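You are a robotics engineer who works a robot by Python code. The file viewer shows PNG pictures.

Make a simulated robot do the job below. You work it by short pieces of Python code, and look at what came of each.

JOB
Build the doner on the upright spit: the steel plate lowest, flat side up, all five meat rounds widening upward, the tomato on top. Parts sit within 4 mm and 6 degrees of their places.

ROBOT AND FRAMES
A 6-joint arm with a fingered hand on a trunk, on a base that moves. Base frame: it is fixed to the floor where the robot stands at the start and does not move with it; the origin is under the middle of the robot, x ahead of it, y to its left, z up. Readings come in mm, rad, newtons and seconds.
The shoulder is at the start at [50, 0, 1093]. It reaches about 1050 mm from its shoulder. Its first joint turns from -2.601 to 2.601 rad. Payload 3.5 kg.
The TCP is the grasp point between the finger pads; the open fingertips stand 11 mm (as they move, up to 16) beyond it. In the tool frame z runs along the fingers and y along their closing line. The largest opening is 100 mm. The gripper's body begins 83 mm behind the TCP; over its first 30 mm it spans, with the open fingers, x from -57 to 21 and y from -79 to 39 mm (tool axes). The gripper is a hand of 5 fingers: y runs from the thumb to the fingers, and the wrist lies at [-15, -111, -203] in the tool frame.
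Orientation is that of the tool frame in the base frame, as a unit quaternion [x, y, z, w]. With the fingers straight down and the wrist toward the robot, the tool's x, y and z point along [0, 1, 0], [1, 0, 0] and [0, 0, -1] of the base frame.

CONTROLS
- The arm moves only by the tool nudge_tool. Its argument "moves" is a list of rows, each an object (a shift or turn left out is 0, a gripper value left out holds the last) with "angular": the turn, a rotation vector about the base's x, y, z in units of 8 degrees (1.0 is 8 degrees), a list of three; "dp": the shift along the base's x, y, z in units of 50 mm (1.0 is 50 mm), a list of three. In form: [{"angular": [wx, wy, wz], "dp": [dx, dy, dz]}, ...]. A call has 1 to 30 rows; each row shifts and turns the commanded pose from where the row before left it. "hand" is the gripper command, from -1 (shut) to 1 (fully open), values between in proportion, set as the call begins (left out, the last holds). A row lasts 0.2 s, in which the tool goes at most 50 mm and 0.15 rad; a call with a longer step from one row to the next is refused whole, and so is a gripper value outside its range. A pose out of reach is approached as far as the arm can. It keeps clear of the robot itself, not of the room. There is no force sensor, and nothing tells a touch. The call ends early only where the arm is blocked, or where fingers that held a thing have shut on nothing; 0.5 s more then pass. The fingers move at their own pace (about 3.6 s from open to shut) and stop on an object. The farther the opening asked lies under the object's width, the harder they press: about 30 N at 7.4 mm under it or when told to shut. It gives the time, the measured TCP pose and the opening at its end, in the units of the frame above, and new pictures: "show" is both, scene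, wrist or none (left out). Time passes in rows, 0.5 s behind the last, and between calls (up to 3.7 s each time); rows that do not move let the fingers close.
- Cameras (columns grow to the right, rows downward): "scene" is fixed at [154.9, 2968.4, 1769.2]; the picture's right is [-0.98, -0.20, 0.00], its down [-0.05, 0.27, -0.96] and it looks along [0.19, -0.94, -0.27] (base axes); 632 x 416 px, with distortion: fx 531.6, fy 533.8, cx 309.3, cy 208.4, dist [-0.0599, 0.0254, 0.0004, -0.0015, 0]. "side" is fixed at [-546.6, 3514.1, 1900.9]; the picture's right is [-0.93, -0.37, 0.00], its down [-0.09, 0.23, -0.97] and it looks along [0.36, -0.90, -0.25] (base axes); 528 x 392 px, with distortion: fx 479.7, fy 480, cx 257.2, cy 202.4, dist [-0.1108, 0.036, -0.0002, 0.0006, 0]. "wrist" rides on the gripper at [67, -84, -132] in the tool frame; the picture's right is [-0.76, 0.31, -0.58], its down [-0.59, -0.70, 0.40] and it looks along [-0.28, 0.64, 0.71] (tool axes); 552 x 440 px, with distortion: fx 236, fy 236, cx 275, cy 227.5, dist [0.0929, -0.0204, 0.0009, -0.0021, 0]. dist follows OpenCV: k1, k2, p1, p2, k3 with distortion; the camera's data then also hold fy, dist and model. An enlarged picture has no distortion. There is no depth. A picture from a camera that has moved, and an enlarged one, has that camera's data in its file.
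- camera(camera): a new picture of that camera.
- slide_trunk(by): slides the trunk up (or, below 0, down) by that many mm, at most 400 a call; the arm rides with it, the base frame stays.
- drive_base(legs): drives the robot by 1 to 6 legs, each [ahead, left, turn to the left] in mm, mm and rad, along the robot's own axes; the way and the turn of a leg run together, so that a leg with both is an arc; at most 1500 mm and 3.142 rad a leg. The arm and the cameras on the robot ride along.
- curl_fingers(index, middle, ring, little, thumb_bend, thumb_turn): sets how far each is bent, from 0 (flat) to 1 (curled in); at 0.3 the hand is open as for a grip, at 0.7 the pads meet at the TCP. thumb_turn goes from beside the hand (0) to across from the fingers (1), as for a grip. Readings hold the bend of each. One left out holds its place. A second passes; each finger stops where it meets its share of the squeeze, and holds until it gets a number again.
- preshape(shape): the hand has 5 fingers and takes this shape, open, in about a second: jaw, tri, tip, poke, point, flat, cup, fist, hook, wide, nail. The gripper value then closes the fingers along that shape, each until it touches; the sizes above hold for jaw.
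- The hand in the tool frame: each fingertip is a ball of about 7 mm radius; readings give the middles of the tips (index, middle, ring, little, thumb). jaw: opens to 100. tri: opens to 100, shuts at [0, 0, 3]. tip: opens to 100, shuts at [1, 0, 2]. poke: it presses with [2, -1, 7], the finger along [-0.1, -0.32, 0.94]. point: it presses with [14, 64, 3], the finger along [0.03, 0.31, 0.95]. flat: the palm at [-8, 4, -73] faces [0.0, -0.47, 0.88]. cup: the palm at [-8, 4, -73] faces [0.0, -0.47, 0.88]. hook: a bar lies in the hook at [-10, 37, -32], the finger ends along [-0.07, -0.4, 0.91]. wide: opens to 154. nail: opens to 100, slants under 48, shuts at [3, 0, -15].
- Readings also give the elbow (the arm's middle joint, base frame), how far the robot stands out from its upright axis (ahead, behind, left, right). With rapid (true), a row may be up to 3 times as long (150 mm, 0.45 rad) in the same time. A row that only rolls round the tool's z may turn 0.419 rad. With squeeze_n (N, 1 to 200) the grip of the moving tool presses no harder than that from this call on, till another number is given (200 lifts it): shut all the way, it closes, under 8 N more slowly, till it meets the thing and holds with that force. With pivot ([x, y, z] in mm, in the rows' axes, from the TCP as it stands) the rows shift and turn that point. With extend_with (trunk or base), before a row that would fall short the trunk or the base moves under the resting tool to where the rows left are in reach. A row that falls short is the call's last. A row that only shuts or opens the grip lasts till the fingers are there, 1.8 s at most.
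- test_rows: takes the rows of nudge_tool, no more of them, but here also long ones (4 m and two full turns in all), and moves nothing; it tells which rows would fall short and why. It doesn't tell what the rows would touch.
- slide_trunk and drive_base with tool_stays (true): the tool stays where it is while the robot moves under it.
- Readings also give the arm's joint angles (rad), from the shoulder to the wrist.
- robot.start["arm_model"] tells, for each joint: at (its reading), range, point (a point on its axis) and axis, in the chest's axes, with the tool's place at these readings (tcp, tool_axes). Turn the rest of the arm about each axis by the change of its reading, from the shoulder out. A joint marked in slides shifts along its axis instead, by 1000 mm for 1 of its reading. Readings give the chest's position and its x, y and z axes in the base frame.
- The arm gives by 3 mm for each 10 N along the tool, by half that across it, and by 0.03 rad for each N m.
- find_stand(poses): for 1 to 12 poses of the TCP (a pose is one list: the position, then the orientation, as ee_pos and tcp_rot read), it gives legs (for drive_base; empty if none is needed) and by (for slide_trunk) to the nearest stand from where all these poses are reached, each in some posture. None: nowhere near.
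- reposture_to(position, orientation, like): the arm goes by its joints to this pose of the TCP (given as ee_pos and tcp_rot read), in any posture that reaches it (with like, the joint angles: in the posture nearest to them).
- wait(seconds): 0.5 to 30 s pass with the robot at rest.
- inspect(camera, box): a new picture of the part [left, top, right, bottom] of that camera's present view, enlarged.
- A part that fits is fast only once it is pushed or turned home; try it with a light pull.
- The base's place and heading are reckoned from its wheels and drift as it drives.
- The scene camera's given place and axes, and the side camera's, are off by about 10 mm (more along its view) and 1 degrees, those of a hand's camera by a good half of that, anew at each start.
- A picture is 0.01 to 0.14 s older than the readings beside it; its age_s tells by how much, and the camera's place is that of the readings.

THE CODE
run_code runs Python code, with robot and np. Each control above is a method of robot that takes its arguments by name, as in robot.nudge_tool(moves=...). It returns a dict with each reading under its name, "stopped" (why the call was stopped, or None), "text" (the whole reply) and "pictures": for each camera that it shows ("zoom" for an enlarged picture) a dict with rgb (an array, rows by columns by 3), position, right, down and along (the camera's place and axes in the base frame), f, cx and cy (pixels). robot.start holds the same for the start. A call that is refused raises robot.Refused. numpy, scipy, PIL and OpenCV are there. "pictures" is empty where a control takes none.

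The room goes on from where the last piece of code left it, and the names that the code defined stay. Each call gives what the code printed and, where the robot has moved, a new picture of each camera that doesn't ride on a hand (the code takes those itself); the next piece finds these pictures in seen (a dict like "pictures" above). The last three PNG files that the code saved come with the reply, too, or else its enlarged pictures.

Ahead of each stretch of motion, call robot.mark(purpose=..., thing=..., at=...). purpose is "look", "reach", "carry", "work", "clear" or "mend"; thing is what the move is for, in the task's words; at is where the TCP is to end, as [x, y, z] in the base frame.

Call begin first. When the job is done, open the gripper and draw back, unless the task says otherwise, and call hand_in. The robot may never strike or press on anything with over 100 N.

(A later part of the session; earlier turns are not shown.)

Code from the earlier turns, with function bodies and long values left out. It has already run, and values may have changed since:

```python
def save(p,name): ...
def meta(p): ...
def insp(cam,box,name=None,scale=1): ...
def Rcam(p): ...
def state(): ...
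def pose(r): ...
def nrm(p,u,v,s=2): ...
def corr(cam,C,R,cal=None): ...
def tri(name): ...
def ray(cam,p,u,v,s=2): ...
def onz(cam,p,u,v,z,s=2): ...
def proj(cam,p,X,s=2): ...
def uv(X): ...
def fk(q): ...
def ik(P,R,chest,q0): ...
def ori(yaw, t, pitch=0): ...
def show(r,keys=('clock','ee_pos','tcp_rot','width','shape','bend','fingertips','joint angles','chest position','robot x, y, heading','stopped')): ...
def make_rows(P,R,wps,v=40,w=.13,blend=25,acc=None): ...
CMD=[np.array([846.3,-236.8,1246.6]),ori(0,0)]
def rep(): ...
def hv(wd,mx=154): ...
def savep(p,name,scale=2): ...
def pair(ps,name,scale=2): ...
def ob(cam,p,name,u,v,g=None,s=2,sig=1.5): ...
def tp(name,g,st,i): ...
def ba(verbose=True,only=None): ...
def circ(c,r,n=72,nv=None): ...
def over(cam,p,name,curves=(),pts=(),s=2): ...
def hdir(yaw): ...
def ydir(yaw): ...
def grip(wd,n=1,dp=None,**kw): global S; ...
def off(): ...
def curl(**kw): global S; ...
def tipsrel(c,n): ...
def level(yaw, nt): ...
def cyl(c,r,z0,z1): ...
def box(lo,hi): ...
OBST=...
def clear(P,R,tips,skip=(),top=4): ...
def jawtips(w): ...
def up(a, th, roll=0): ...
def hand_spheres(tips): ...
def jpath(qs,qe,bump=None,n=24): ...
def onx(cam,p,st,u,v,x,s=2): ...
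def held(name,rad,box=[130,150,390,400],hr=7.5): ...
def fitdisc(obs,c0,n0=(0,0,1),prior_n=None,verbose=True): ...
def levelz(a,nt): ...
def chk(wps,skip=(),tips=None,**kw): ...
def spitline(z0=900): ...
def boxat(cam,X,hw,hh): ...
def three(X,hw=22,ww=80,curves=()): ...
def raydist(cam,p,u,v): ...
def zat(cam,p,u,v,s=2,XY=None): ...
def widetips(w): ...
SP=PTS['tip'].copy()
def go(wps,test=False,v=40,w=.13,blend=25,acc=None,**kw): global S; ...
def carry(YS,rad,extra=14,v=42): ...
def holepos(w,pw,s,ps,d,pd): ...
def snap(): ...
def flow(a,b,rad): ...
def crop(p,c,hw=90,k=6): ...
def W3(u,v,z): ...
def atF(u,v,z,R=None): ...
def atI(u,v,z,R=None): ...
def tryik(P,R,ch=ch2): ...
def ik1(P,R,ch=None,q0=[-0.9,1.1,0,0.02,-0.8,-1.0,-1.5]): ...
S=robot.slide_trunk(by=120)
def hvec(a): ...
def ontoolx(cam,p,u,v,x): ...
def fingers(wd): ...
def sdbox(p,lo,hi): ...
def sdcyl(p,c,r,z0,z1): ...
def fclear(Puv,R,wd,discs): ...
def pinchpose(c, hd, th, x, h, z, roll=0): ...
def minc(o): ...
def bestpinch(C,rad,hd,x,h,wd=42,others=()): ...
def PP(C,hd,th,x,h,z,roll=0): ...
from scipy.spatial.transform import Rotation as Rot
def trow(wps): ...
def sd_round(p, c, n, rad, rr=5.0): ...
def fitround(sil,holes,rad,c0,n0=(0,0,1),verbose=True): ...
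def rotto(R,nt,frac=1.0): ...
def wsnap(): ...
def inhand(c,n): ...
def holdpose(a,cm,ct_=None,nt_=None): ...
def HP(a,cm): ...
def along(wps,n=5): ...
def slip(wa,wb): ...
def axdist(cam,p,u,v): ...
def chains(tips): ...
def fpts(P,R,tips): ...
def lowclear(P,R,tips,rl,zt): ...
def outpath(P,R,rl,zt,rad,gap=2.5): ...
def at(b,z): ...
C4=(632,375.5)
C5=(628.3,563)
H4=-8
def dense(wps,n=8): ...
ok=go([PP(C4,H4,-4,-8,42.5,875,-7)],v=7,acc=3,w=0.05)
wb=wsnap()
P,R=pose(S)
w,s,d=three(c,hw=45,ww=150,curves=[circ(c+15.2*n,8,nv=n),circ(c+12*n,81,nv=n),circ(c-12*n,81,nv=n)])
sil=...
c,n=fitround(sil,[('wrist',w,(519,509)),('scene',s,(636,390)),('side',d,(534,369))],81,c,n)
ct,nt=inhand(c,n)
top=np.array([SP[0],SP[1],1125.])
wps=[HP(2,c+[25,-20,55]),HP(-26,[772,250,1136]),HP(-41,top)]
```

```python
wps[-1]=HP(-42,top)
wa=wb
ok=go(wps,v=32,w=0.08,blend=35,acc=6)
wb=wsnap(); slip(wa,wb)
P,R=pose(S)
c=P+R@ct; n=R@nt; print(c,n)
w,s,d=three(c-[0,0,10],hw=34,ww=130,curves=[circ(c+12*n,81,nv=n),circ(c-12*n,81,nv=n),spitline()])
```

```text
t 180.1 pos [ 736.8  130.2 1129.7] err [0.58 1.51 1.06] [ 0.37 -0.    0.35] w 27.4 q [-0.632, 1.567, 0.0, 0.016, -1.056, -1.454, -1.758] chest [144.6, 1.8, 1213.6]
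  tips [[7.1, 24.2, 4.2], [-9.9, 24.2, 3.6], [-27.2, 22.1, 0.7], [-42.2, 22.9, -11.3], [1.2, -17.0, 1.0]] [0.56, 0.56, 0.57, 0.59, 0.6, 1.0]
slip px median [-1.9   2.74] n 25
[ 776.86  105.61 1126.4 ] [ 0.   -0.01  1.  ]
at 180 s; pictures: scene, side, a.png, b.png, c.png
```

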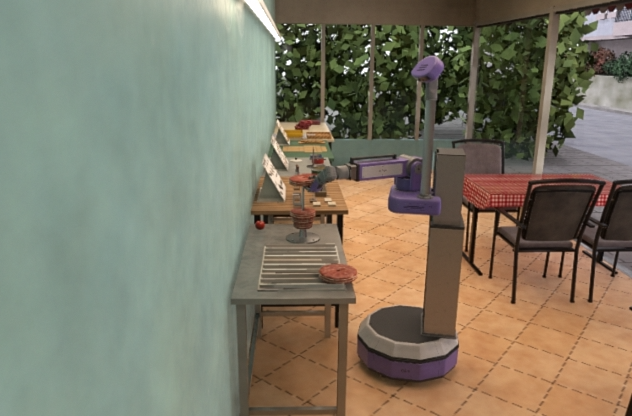

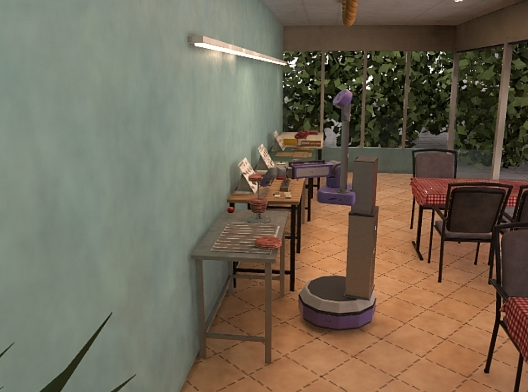

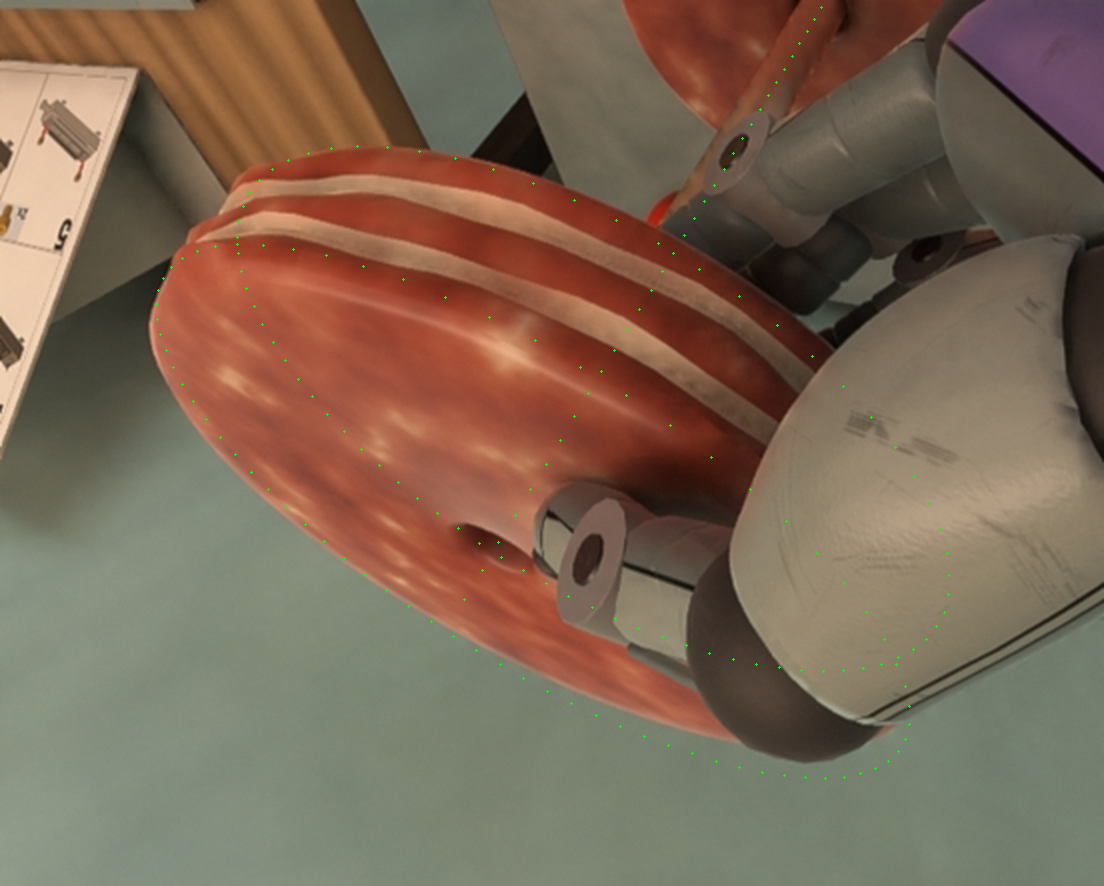

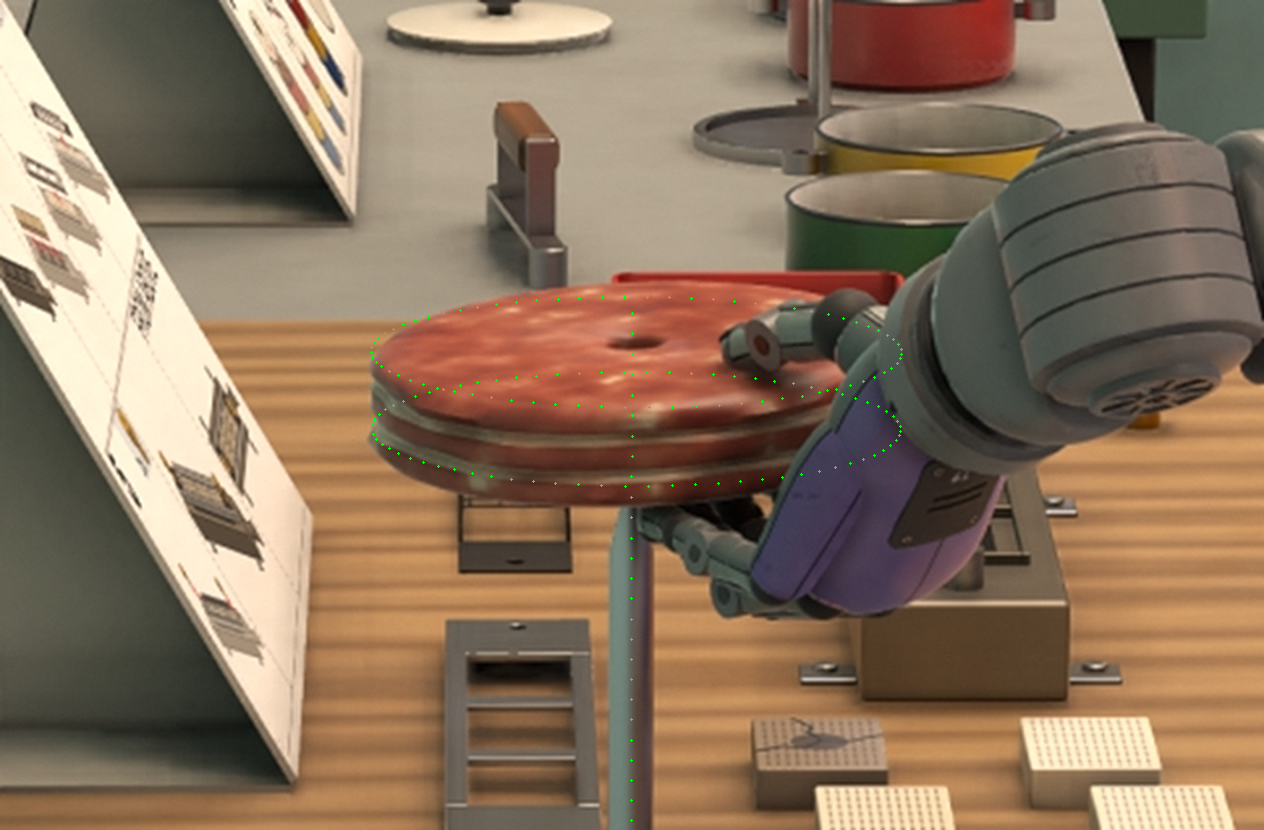

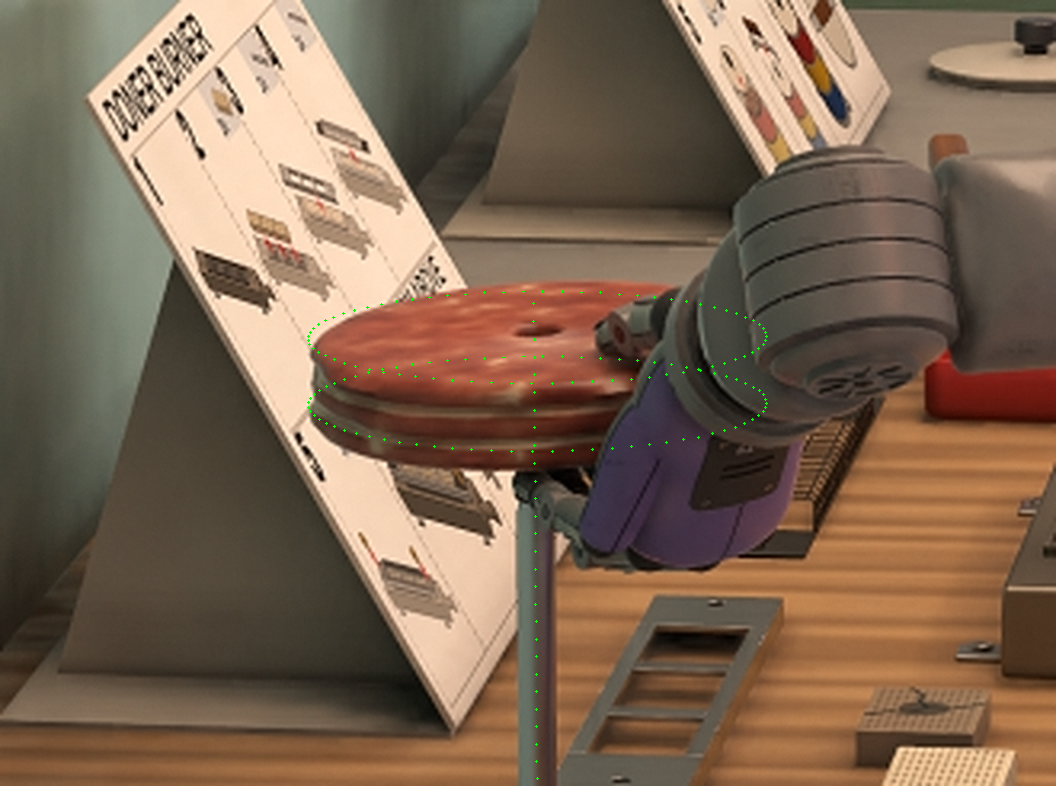

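```python
sil=[('wrist',w,[(149,320),(180,408),(260,494),(360,574),(460,633),(560,683),(660,722),(730,741),(300,153),(400,147),(500,166),(600,200),(700,246),(800,317)]),
     ('scene',s,[(372,400),(420,318),(500,294),(600,283),(420,482),(500,501),(600,506),(700,502),(760,494)]),
     ('side',d,[(312,385),(360,313),(440,293),(540,283),(620,283),(360,457),(440,467),(520,470),(580,468)])]
c,n=fitround(sil,[('wrist',w,(497,548)),('scene',s,(636,343)),('side',d,(537,331))],81,c,n)
ct,nt=inhand(c,n)
h=holepos(w,(497,548),s,(636,343),d,(537,331))
for px in ((690,177),(740,95),(798,2),(835,35),(805,88)): print(px,axdist('wrist',w,*px))
print('hole',axdist('wrist',w,497,548),axdist('scene',s,636,343),axdist('side',d,537,331))
print('spit',axdist('scene',s,631,600),axdist('side',d,537,600))
```

```text
mid [ 776.11  105.23 1124.79] n [0.038, 0.033, 0.999] tilt 2.9 res [-0.8, -0.5, -0.7, -0.3, -1.0, -1.2, -1.3, -1.5, 0.2, 0.0, 0.1, 0.4, 1.1, 0.9, 0.6, 1.5, 2.0, 1.4, -1.0, -0.7, -0.9, -0.7, -0.6, -0.3, -0.2, 0.0, -0.1, -0.4, 0.3, -0.6, 0.0, 0.6, 0.5, -0.6, 2.0, -0.7, 0.3, -1.8, -0.5, 0.0, -0.8]
tool [-8.66  9.94 44.93] [0.06, -0.989, 0.136] roll 3.4 droop 7.8 uv n [0.04 0.02 1.  ]
[[-18.7, 42.0], [-19.8, 39.0], [-19.2, 45.6], [-22.5, 62.8], [21.2, 48.0]]
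hole [ 776.78  105.86 1140.1 ] rel spit [-1.55  0.82 45.15] tool [-7.89 -5.24 47.  ]
(690, 177) (6.51, array([0.4 , 0.92]))
(740, 95) (6.87, array([0.4 , 0.92]))
(798, 2) (7.02, array([0.4 , 0.91]))
(835, 35) (-7.67, array([0.34, 0.94]))
(805, 88) (-7.77, array([0.34, 0.94]))
hole (-0.22, array([0.37, 0.93])) (1.15, array([0.98, 0.21])) (1.05, array([0.93, 0.37]))
spit (-0.24, array([0.98, 0.21])) (0.4, array([0.93, 0.37]))
at 180 s; pictures: none, as the robot has not moved
```

```python
def relevel(c,n,shift,frac=1.0):
    P,R=pose(S)
    ax=np.cross(n,[0,0,1]); Q=Rot.from_rotvec(ax/np.linalg.norm(ax)*np.arcsin(np.linalg.norm(ax))*frac).as_matrix()
    return CMD[0]+(c+Q@(P-c)-P)+np.array(shift,float), Q@CMD[1]
p0,Rn=relevel(c,n,[1.8,0.2,0],0.9)
print(ik1(p0,Rn)[0])
wa=wb
ok=go([(p0+[0,0,-8],Rn),(p0+[0,0,-70],Rn)],v=9,acc=4,blend=3)
wb=wsnap(); slip(wa,wb)
P,R=pose(S)
c=P+R@ct; n=R@nt; print(c,n)
w,s,d=three(c-[0,0,10],hw=34,ww=130,curves=[circ(c+15.2*n,8,nv=n),circ(c+12*n,81,nv=n),circ(c-12*n,81,nv=n)])
e,o=outpath(P,R,73,949.5,81); print(e); print(np.array(o).tolist()); print(P,CMD[0])
```

```text
[-0.63  1.56  0.    0.01 -1.06 -1.43 -1.72]
t 182.5 pos [ 738.5  129.6 1057.4] err [ 0.64  0.85 -0.62] [0.03 0.25 0.12] w 27.4 q [-0.628, 1.421, 0.0, 0.019, -1.082, -1.363, -1.597] chest [144.7, 1.8, 1213.6]
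  tips [[7.1, 24.2, 4.2], [-9.9, 24.2, 3.6], [-26.8, 23.5, 1.1], [-42.2, 22.9, -11.3], [1.2, -17.0, 1.0]] [0.56, 0.56, 0.57, 0.59, 0.6, 1.0]
slip px median [ 0.32 -1.66] n 25
[ 777.85  104.58 1053.07] [0.01 0.01 1.  ]
[-0.74  0.67  0.  ]
[[0.0, 1012.7, 42.7, 10.3], [4.0, 1012.0, 42.0, 10.3], [8.0, 1009.4, 39.3, 10.3], [12.0, 1006.5, 36.4, 10.3], [16.0, 1003.4, 33.4, 10.3], [20.0, 1000.5, 30.5, 10.3], [24.0, 997.5, 27.4, 10.3], [28.0, 994.5, 24.5, 10.3], [32.0, 991.5, 21.5, 10.3], [36.0, 988.6, 18.5, 10.4], [40.0, 985.5, 15.5, 11.3], [44.0, 980.7, 10.1, 13.5], [48.0, 939.5, 0.0, 7.0], [52.0, 939.5, 0.0, 11.0], [56.0, 939.5, 0.0, 15.0], [60.0, 939.5, 0.0, 19.0]]
[ 738.5  129.6 1057.4] [ 737.86  128.75 1058.02]
at 183 s; pictures: scene, side, a.png, b.png, c.png
```

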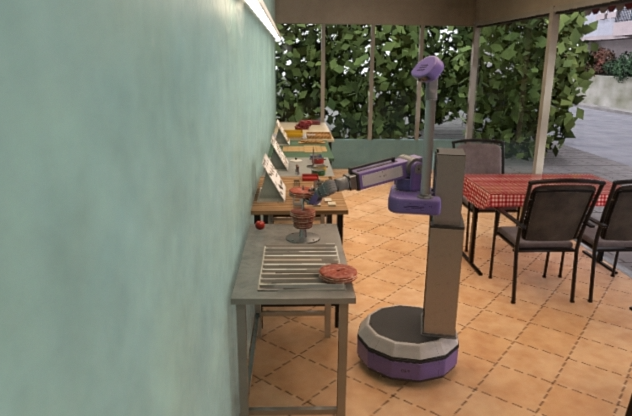

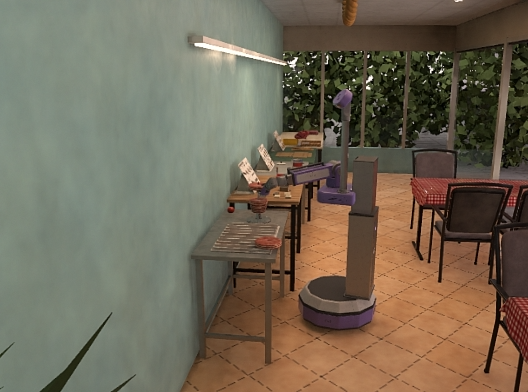

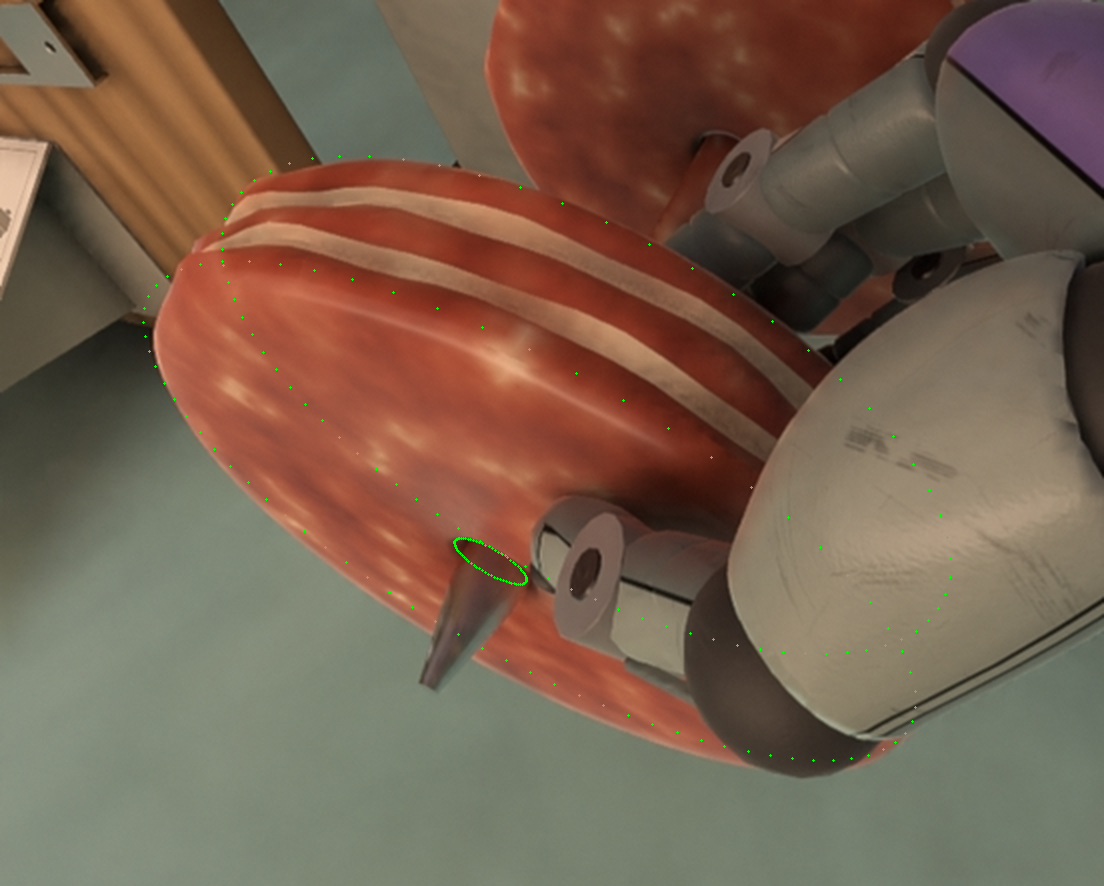

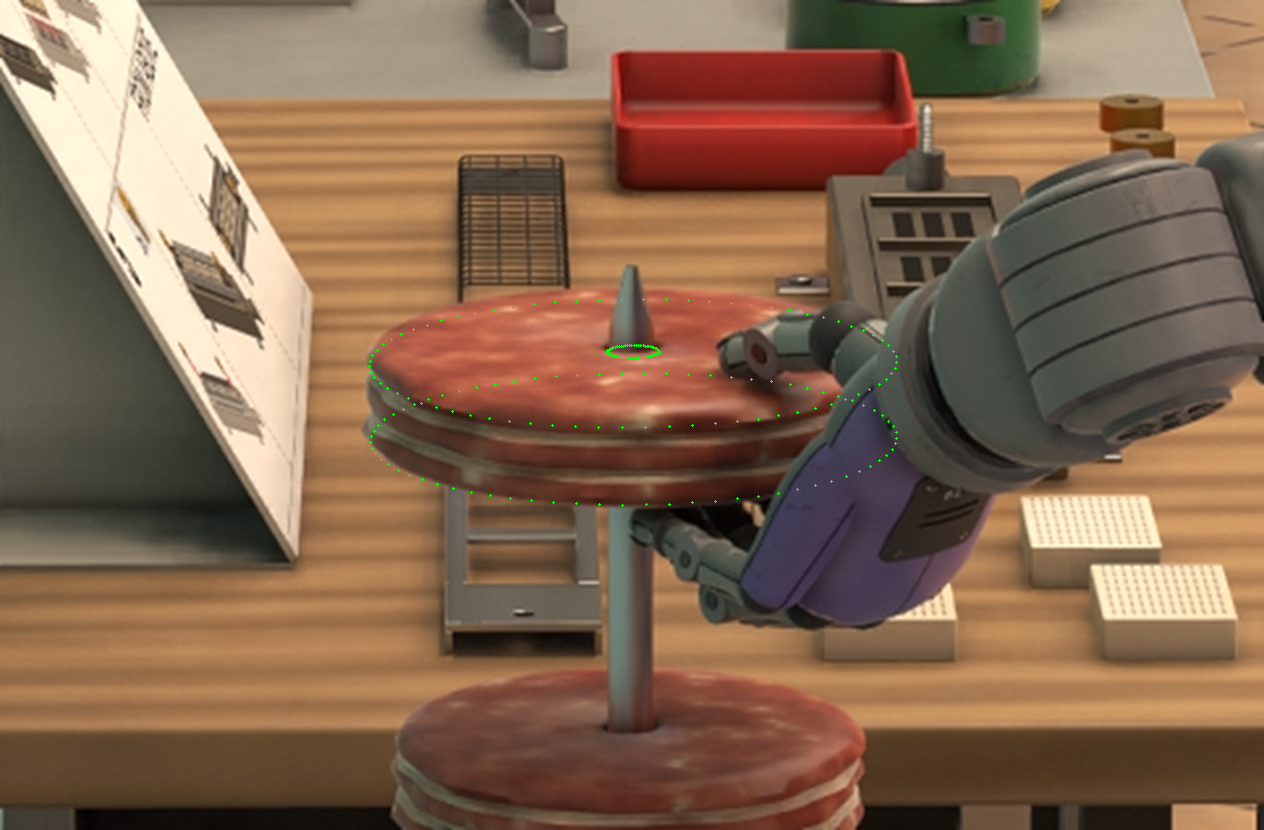

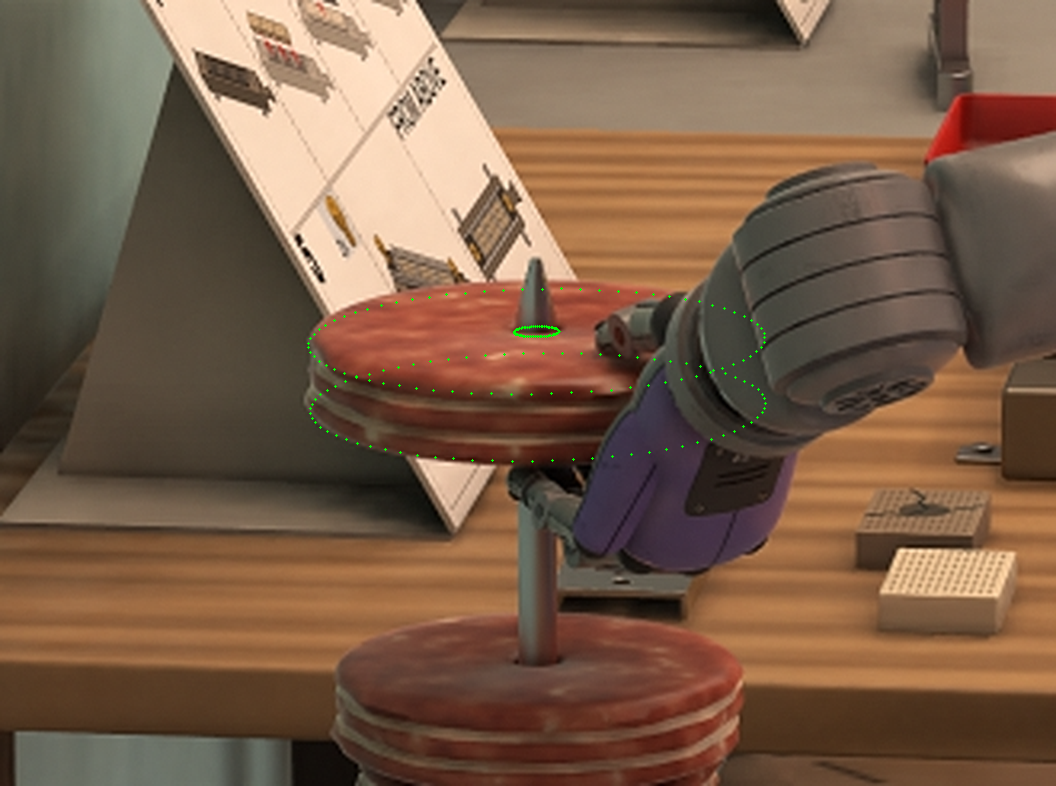

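```python
p0=CMD[0].copy()
ok=go([at(0,1018)],v=16,acc=6)
if ok:
    grip(42,n=1)
    ok=go([at(44,984),at(49,973),at(51,960),at(66,955)],v=7,acc=3,blend=3)
w,s,d=three(np.array([SP[0],SP[1],955]),hw=40,ww=150,curves=[circ(np.array([SP[0],SP[1],980.4]),8)])
```

```text
t 183.9 pos [ 739.3  129.4 1017.5] err [ 1.44  0.65 -0.5 ] [-0.08  0.29  0.22] w 27.4 q [-0.628, 1.344, 0.0, 0.026, -1.1, -1.326, -1.525] chest [144.7, 1.8, 1213.6]
  tips [[6.0, 25.3, 3.5], [-9.9, 24.2, 3.6], [-27.9, 21.7, 1.2], [-42.2, 22.9, -11.3], [1.8, -16.4, 1.9]] [0.56, 0.57, 0.58, 0.59, 0.6, 1.0]
t 185.4 pos [ 736.4  129.7 1017.8] err [-1.46  0.95 -0.2 ] [ 0.02 -0.11  0.15] w 52.7 q [-0.63, 1.342, 0.0, 0.026, -1.101, -1.323, -1.518] chest [144.3, 2.0, 1213.6]
  tips [[6.7, 35.1, 4.2], [-11.1, 34.7, 4.3], [-26.5, 32.4, -0.4], [-42.7, 29.9, -12.1], [0.9, -29.1, 3.1]] [0.47, 0.48, 0.5, 0.53, 0.51, 1.0]
t 189.7 pos [688.9 173.5 953.2] err [-0.14  0.33 -1.8 ] [-0.06 -0.15  0.18] w 42.3 q [-0.763, 1.216, 0.0, 0.037, -1.103, -1.382, -1.344] chest [143.4, 1.3, 1213.6]
  tips [[6.4, 27.7, 4.0], [-10.9, 28.7, 4.0], [-28.2, 28.8, 0.0], [-42.7, 29.9, -12.1], [0.9, -29.1, 3.1]] [0.53, 0.53, 0.53, 0.53, 0.53, 1.0]
at 190 s; pictures: scene, side, a.png, b.png, c.png
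```

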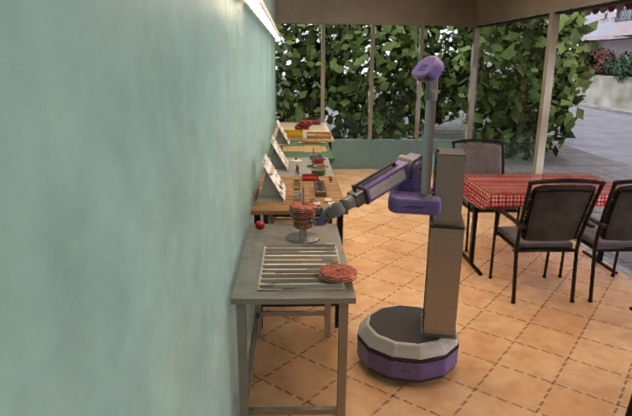

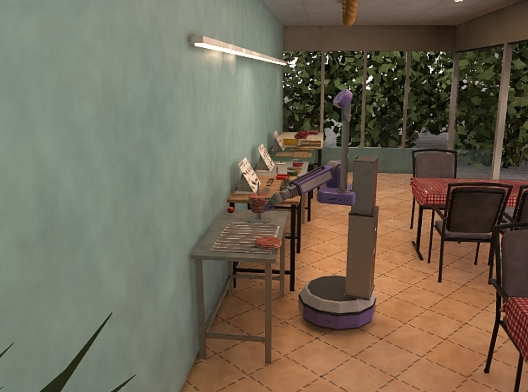

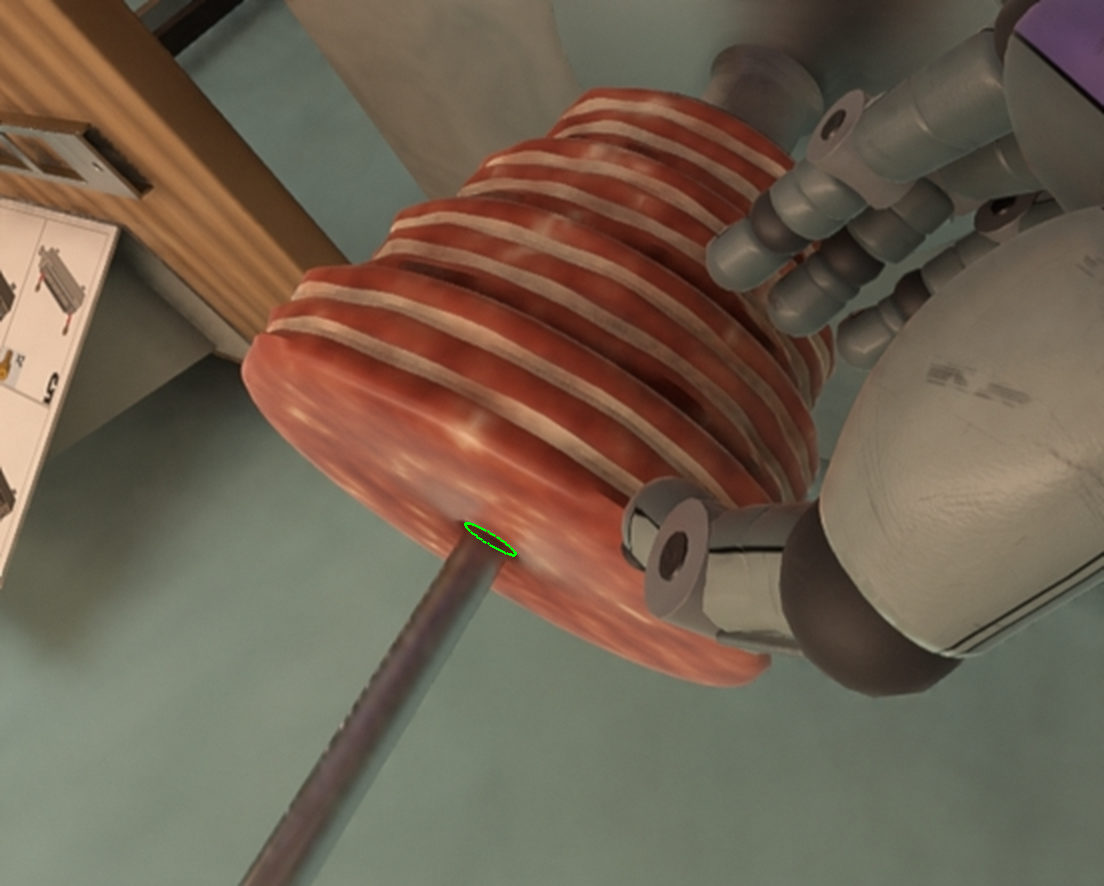

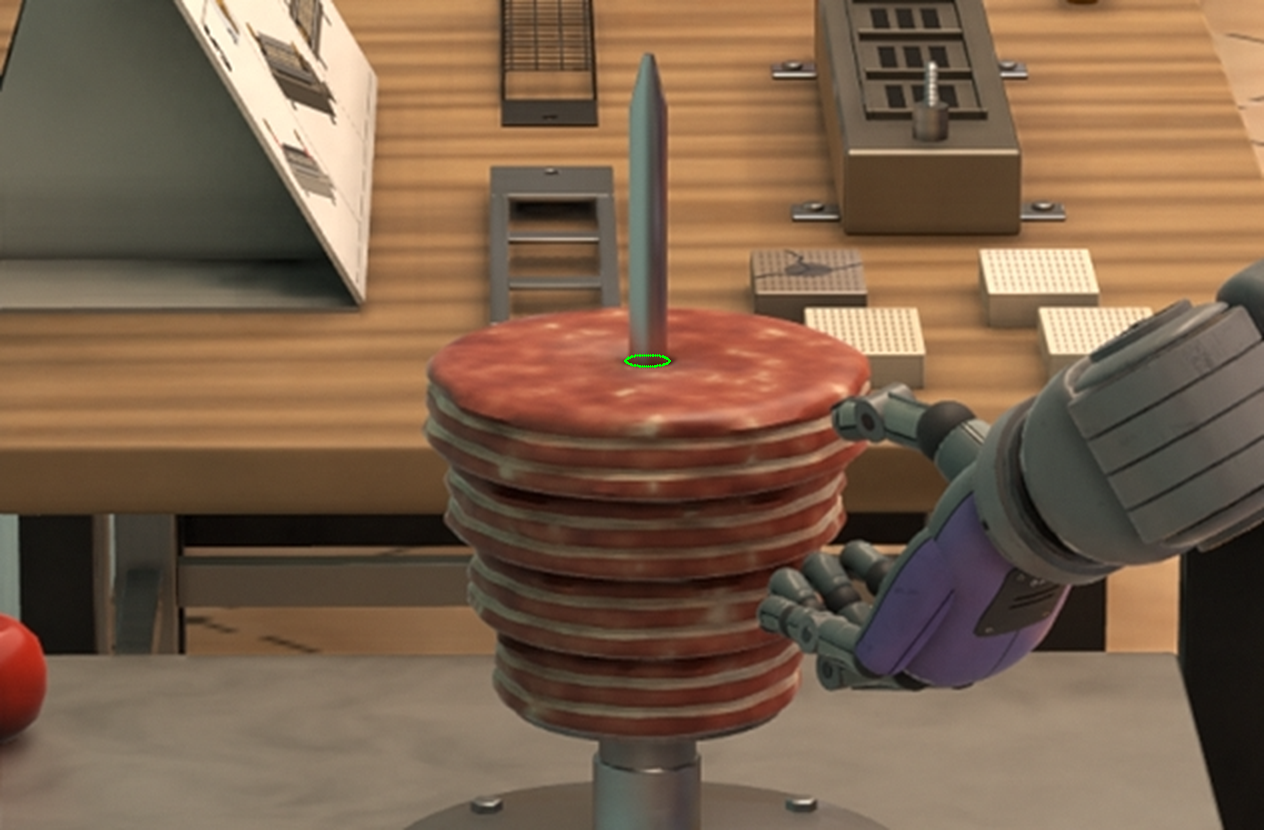

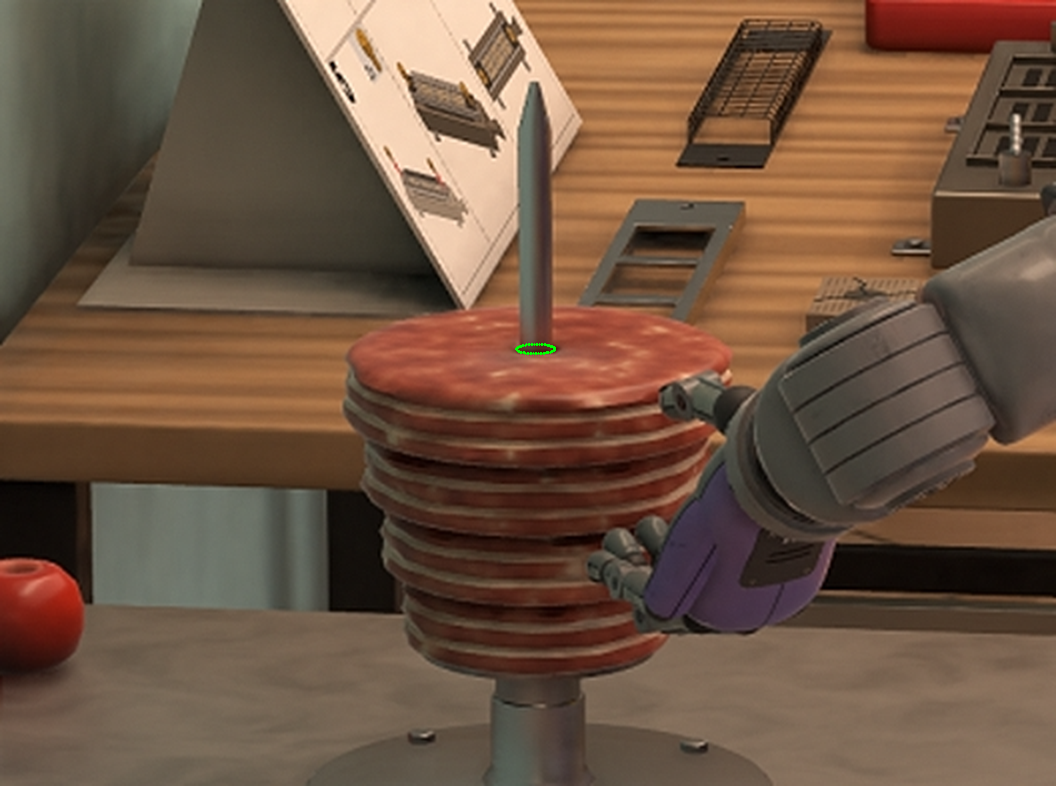

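```python
OBST['m4']=cyl(np.array([SP[0],SP[1],981]),81,949.5,981.5)
for hd in (5,-5):
    for x,h in ((-6,48),(-6,45),(-6,42)):
        b=bestpinch(C5,89,hd,x,h); print(hd,x,h,b[:4],{k[:2]:v for k,v in b[4].items()})
```

```text
5 -6 48 (0.9, 10, -6, np.float64(823.0)) {'in': [9.0, 11.7, 2.3], 'mi': [0.9, 12.1, 7.4], 'ri': [3.3, 17.3, 9.3], 'li': [6.2, 32.1, 1.6], 'th': [63.8, 44.9, 3.3]}
5 -6 45 (0.3, 14, -6, np.float64(821.0)) {'in': [7.1, 10.0, 0.7], 'mi': [0.3, 10.7, 9.2], 'ri': [2.6, 16.3, 10.8], 'li': [5.4, 31.2, 0.3], 'th': [61.2, 40.7, 0.7]}
5 -6 42 (-0.8, 12, -6, np.float64(822.0)) {'in': [8.1, 6.7, -0.1], 'mi': [-0.7, 7.1, 8.3], 'ri': [2.4, 12.4, 10.1], 'li': [5.5, 27.2, -0.8], 'th': [62.5, 41.1, 2.0]}
-5 -6 48 (0.9, 10, -6, np.float64(823.0)) {'in': [9.0, 14.1, 2.3], 'mi': [0.9, 11.7, 7.4], 'ri': [3.0, 14.3, 9.3], 'li': [5.8, 26.3, 1.6], 'th': [63.8, 42.6, 3.3]}
-5 -6 45 (0.3, 14, -6, np.float64(821.0)) {'in': [7.1, 12.4, 0.7], 'mi': [0.3, 10.3, 9.2], 'ri': [2.5, 13.2, 10.8], 'li': [5.2, 25.3, 0.3], 'th': [61.2, 38.5, 0.7]}
-5 -6 42 (-0.8, 12, -6, np.float64(822.0)) {'in': [8.1, 9.1, -0.1], 'mi': [-0.7, 6.7, 8.3], 'ri': [2.1, 9.3, 10.1], 'li': [5.5, 21.4, -0.8], 'th': [62.5, 39.1, 2.0]}
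at 190 s; pictures: none, as the robot has not moved
```

```python
OFF=np.array([0.0,0.8,-0.6])
H5=-3
wps=[(W3(610,220,910),up(13.3-33,4,-5)),(W3(505,490,845),up(13.3-10,11,-6)),PP(C5,H5,12,-6,114,823.5,-6)]
along(wps)
cl=[round(minc(fclear(uv(p+OFF),R_,42,[(C5,89)]))) for p,R_ in dense(wps)]; print(cl)
chk(wps,v=42,w=0.14,blend=30,acc=8)
t=trow(wps+[PP(C5,H5,12,-6,45,822.5,-6),PP(C5,H5,9,-6,42.5,830,-6),PP(C5,H5,2,-6,44,847,-6),PP(C5,H5,-7,-6,44,875,-5)]); print(t)
if min(cl)>8 and t.startswith('every'):
    robot.mark(purpose='reach',thing='fifth meat round',at=[float(x) for x in PP(C5,H5,12,-6,45,822.5,-6)[0]])
    ok=go(wps,v=42,w=0.14,blend=30,acc=8)
    P,R=pose(S); print(uv(P))
    for t in S['fingertips']: print(np.round(uv(P+R@np.array(t)),1))
    w,s,d=three(W3(565,565,820),hw=40,ww=110,curves=[circ(P+R@np.array(t),7) for t in S['fingertips']]+[circ(W3(*C5,839.2),8)])
```

```text
min [-1.571, 1.204, 0.0, 0.021, -1.055, -1.385, -1.55] max [-0.852, 1.22, 0.0, 0.222, -0.763, -1.256, -1.355]
[86, 76, 71, 68, 61, 61, 53, 56, 53, 51, 49, 56, 52, 46, 39, 37, 34, 31, 28, 26, 22, 18, 14, 12]
19 rows; q end [-1.57  1.22  0.    0.22 -0.76 -1.26 -1.55] margins [0.99 0.54 0.02 1.76 0.62 1.45] [(11.1, 'm5', 'thumb'), (24.1, 'm3', 'middle'), (24.5, 'm4', 'thumb'), (32.8, 'm2', 'middle'), (44.6, 'table', 'middle')]
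every row is in reach
t 194.0 pos [370.9 665.5 825.1] err [0.09 0.13 1.  ] [-0.04  0.02 -0.01] w 42.3 q [-1.571, 1.223, 0.0, 0.22, -0.764, -1.257, -1.55] chest [143.7, 2.7, 1213.6]
  tips [[6.4, 27.7, 4.0], [-10.9, 28.7, 4.0], [-28.2, 28.8, 0.0], [-42.7, 29.9, -12.1], [0.9, -29.1, 3.1]] [0.53, 0.53, 0.53, 0.53, 0.53, 1.0]
[514.08 562.3  825.1 ]
[511.9 553.1 798. ]
[512.2 570.2 795.2]
[508.8 587.6 794.2]
[497.2 602.6 794.2]
[523.3 564.  852.8]
at 194 s; pictures: scene, side, a.png, b.png, c.png
```

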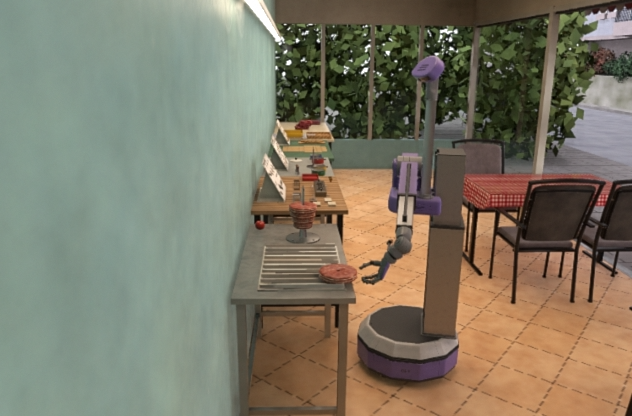

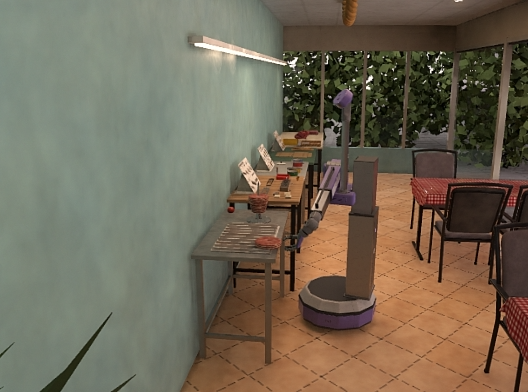

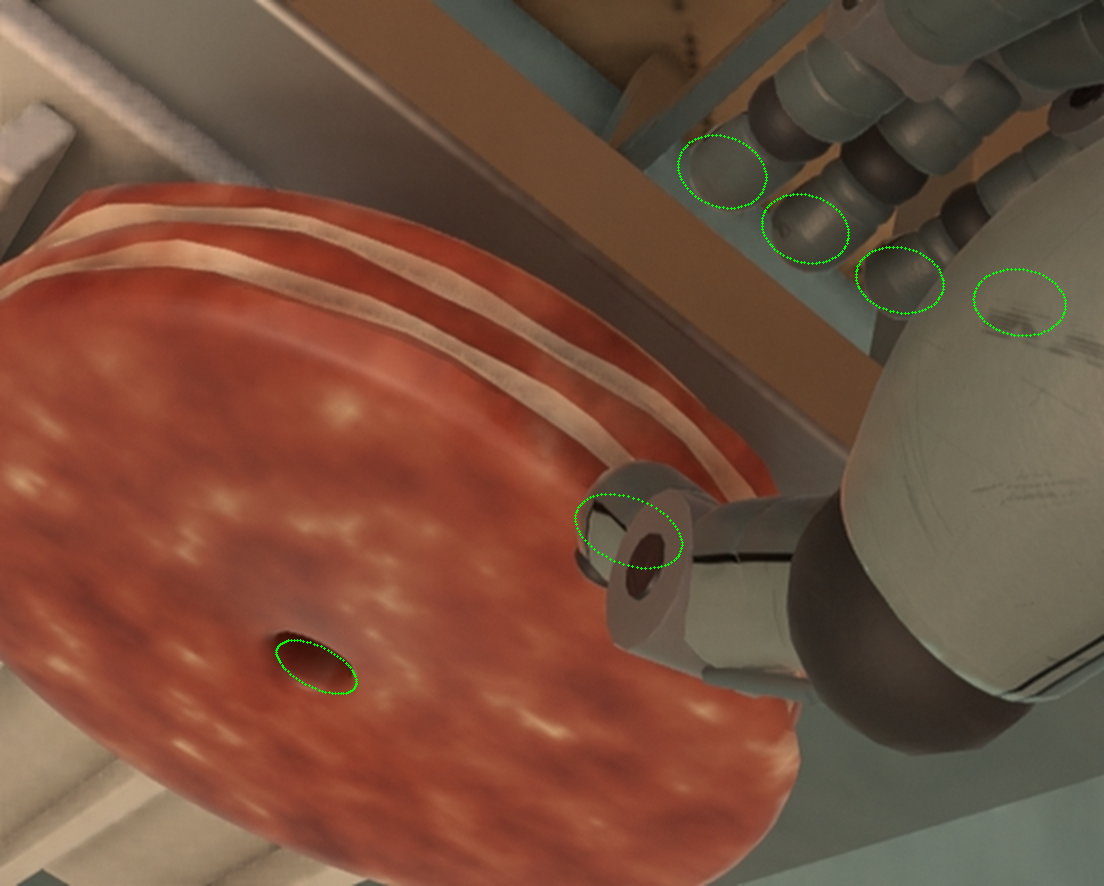

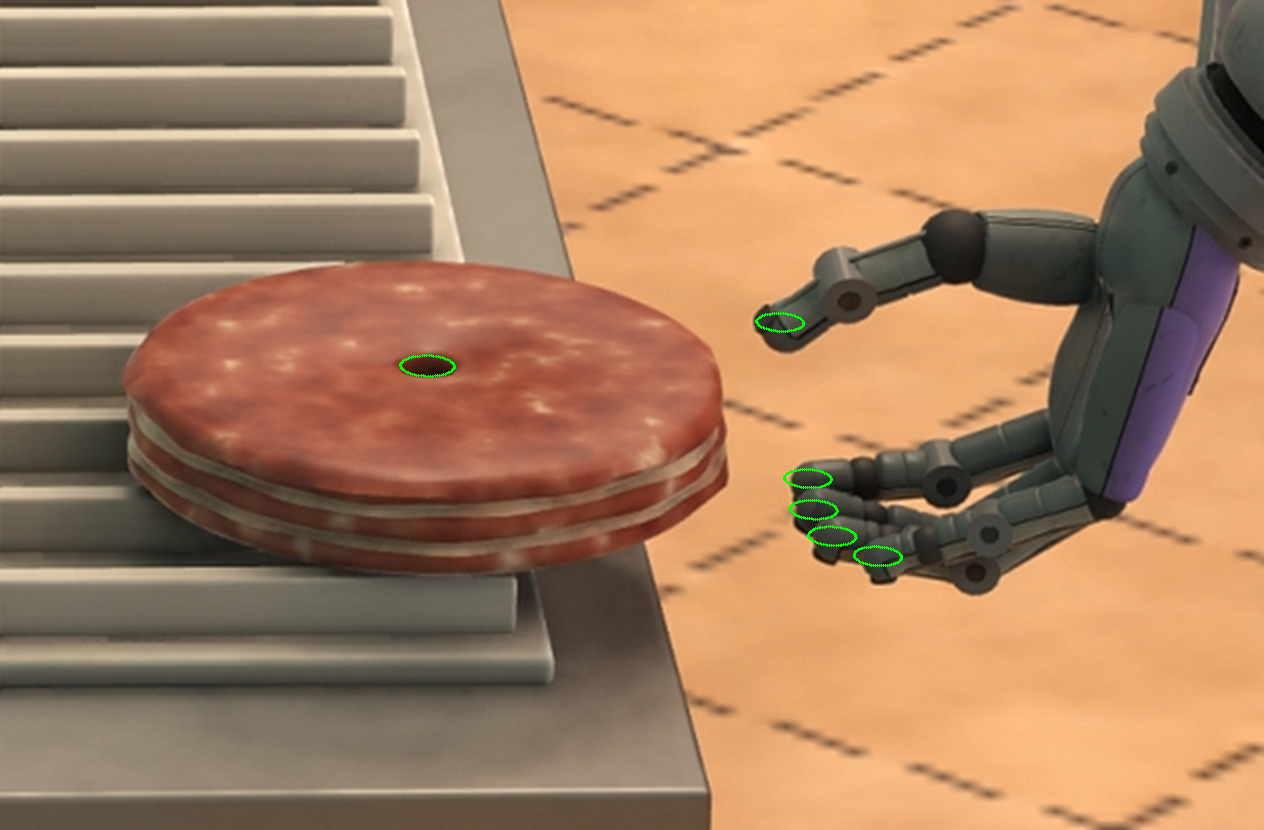

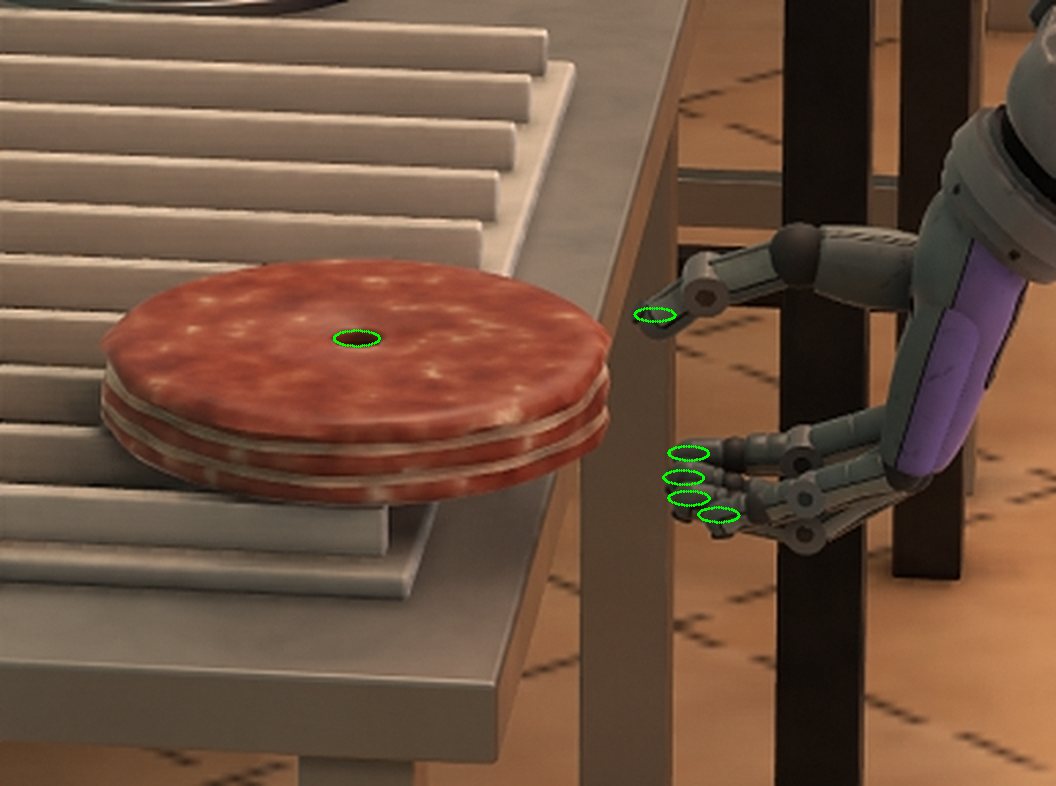

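```python
for a in ((12,45,822.6),(9,42.5,830),(2,44,848)):
    Pu,R_=pinchpose(C5,H5,a[0],-6,a[1],a[2],-6); print(a,{k[:2]:v[:2] for k,v in fclear(Pu,R_,42,[(C5,89)]).items()})
ok=go([PP(C5,H5,12,-6,45,822.6,-6)],v=12,acc=3,blend=5)
if ok:
    ok=go([PP(C5,H5,9,-6,43,830.5,-6),PP(C5,H5,2,-6,44,849,-5)],v=7,w=0.06,blend=2)
if ok:
    grip(18,n=1)
    if 20<S['width']<33:
        robot.mark(purpose='carry',thing='fifth meat round',at=[float(x) for x in np.array([SP[0],SP[1],1040])-48*hvec(-41)])
        ok=go([PP(C5,H5,-7,-6,44,875,-5)],v=7,acc=3,w=0.05)
wb=wsnap()
P,R=pose(S)
c=P+R@ct; n=R@nt
w,s,d=three(c,hw=45,ww=150,curves=[circ(c+12*n,89,nv=n),circ(c-12*n,89,nv=n)])
```

```text
(12, 45, 822.6) {'in': [8.7, 11.7], 'mi': [0.6, 9.9], 'ri': [3.1, 13.1], 'li': [6.1, 25.8], 'th': [63.1, 41.0]}
(9, 42.5, 830) {'in': [15.9, 12.7], 'mi': [5.0, 10.5], 'ri': [8.5, 11.9], 'li': [12.5, 23.4], 'th': [71.0, 47.6]}
(2, 44, 848) {'in': [30.7, 27.6], 'mi': [16.6, 19.8], 'ri': [21.8, 19.6], 'li': [28.6, 30.5], 'th': [89.7, 66.3]}
t 196.2 pos [438.7 677.7 823.1] err [ 0.01 -0.01 -0.1 ] [ 0.14 -0.03 -0.08] w 42.6 q [-1.47, 1.229, 0.0, 0.236, -0.771, -1.194, -1.625] chest [143.8, 2.7, 1213.7]
  tips [[6.4, 27.7, 4.0], [-10.9, 28.7, 4.0], [-28.2, 28.8, 0.0], [-42.7, 29.9, -12.1], [0.9, -29.1, 3.1]] [0.53, 0.54, 0.53, 0.53, 0.53, 1.0]
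t 197.9 pos [440.3 678.2 848. ] err [ 0.62  0.31 -1.6 ] [-0.07  0.12  0.12] w 46.4 q [-1.501, 1.215, 0.0, 0.23, -0.956, -1.21, -1.504] chest [144.0, 3.2, 1213.6]
  tips [[5.6, 29.4, 4.7], [-11.4, 29.1, 4.2], [-28.2, 28.8, 0.0], [-42.7, 29.9, -12.1], [0.9, -29.1, 3.1]] [0.51, 0.52, 0.53, 0.53, 0.53, 1.0]
t 200.1 pos [440.4 678.4 849.2] err [ 0.72  0.51 -0.4 ] [-0.13  0.17  0.17] w 31.8 q [-1.499, 1.216, 0.0, 0.23, -0.955, -1.21, -1.511] chest [142.8, 3.1, 1213.3]
  tips [[6.1, 29.0, 3.8], [-10.7, 28.3, 4.2], [-27.1, 27.1, 0.0], [-41.9, 24.1, -12.3], [1.0, -11.9, 0.1]] [0.52, 0.53, 0.55, 0.58, 0.62, 1.0]
t 202.0 pos [439.4 678.5 875.3] err [-0.28  0.61 -0.3 ] [-0.28  0.29  0.22] w 30.4 q [-1.524, 1.208, 0.0, 0.229, -1.115, -1.253, -1.431] chest [142.9, 3.3, 1213.3]
  tips [[6.1, 29.0, 3.8], [-10.7, 28.3, 4.2], [-26.3, 25.1, -0.3], [-41.9, 24.1, -12.3], [1.7, -13.4, 1.1]] [0.52, 0.54, 0.56, 0.58, 0.62, 1.0]
at 202 s; pictures: scene, side, a.png, b.png, c.png
```

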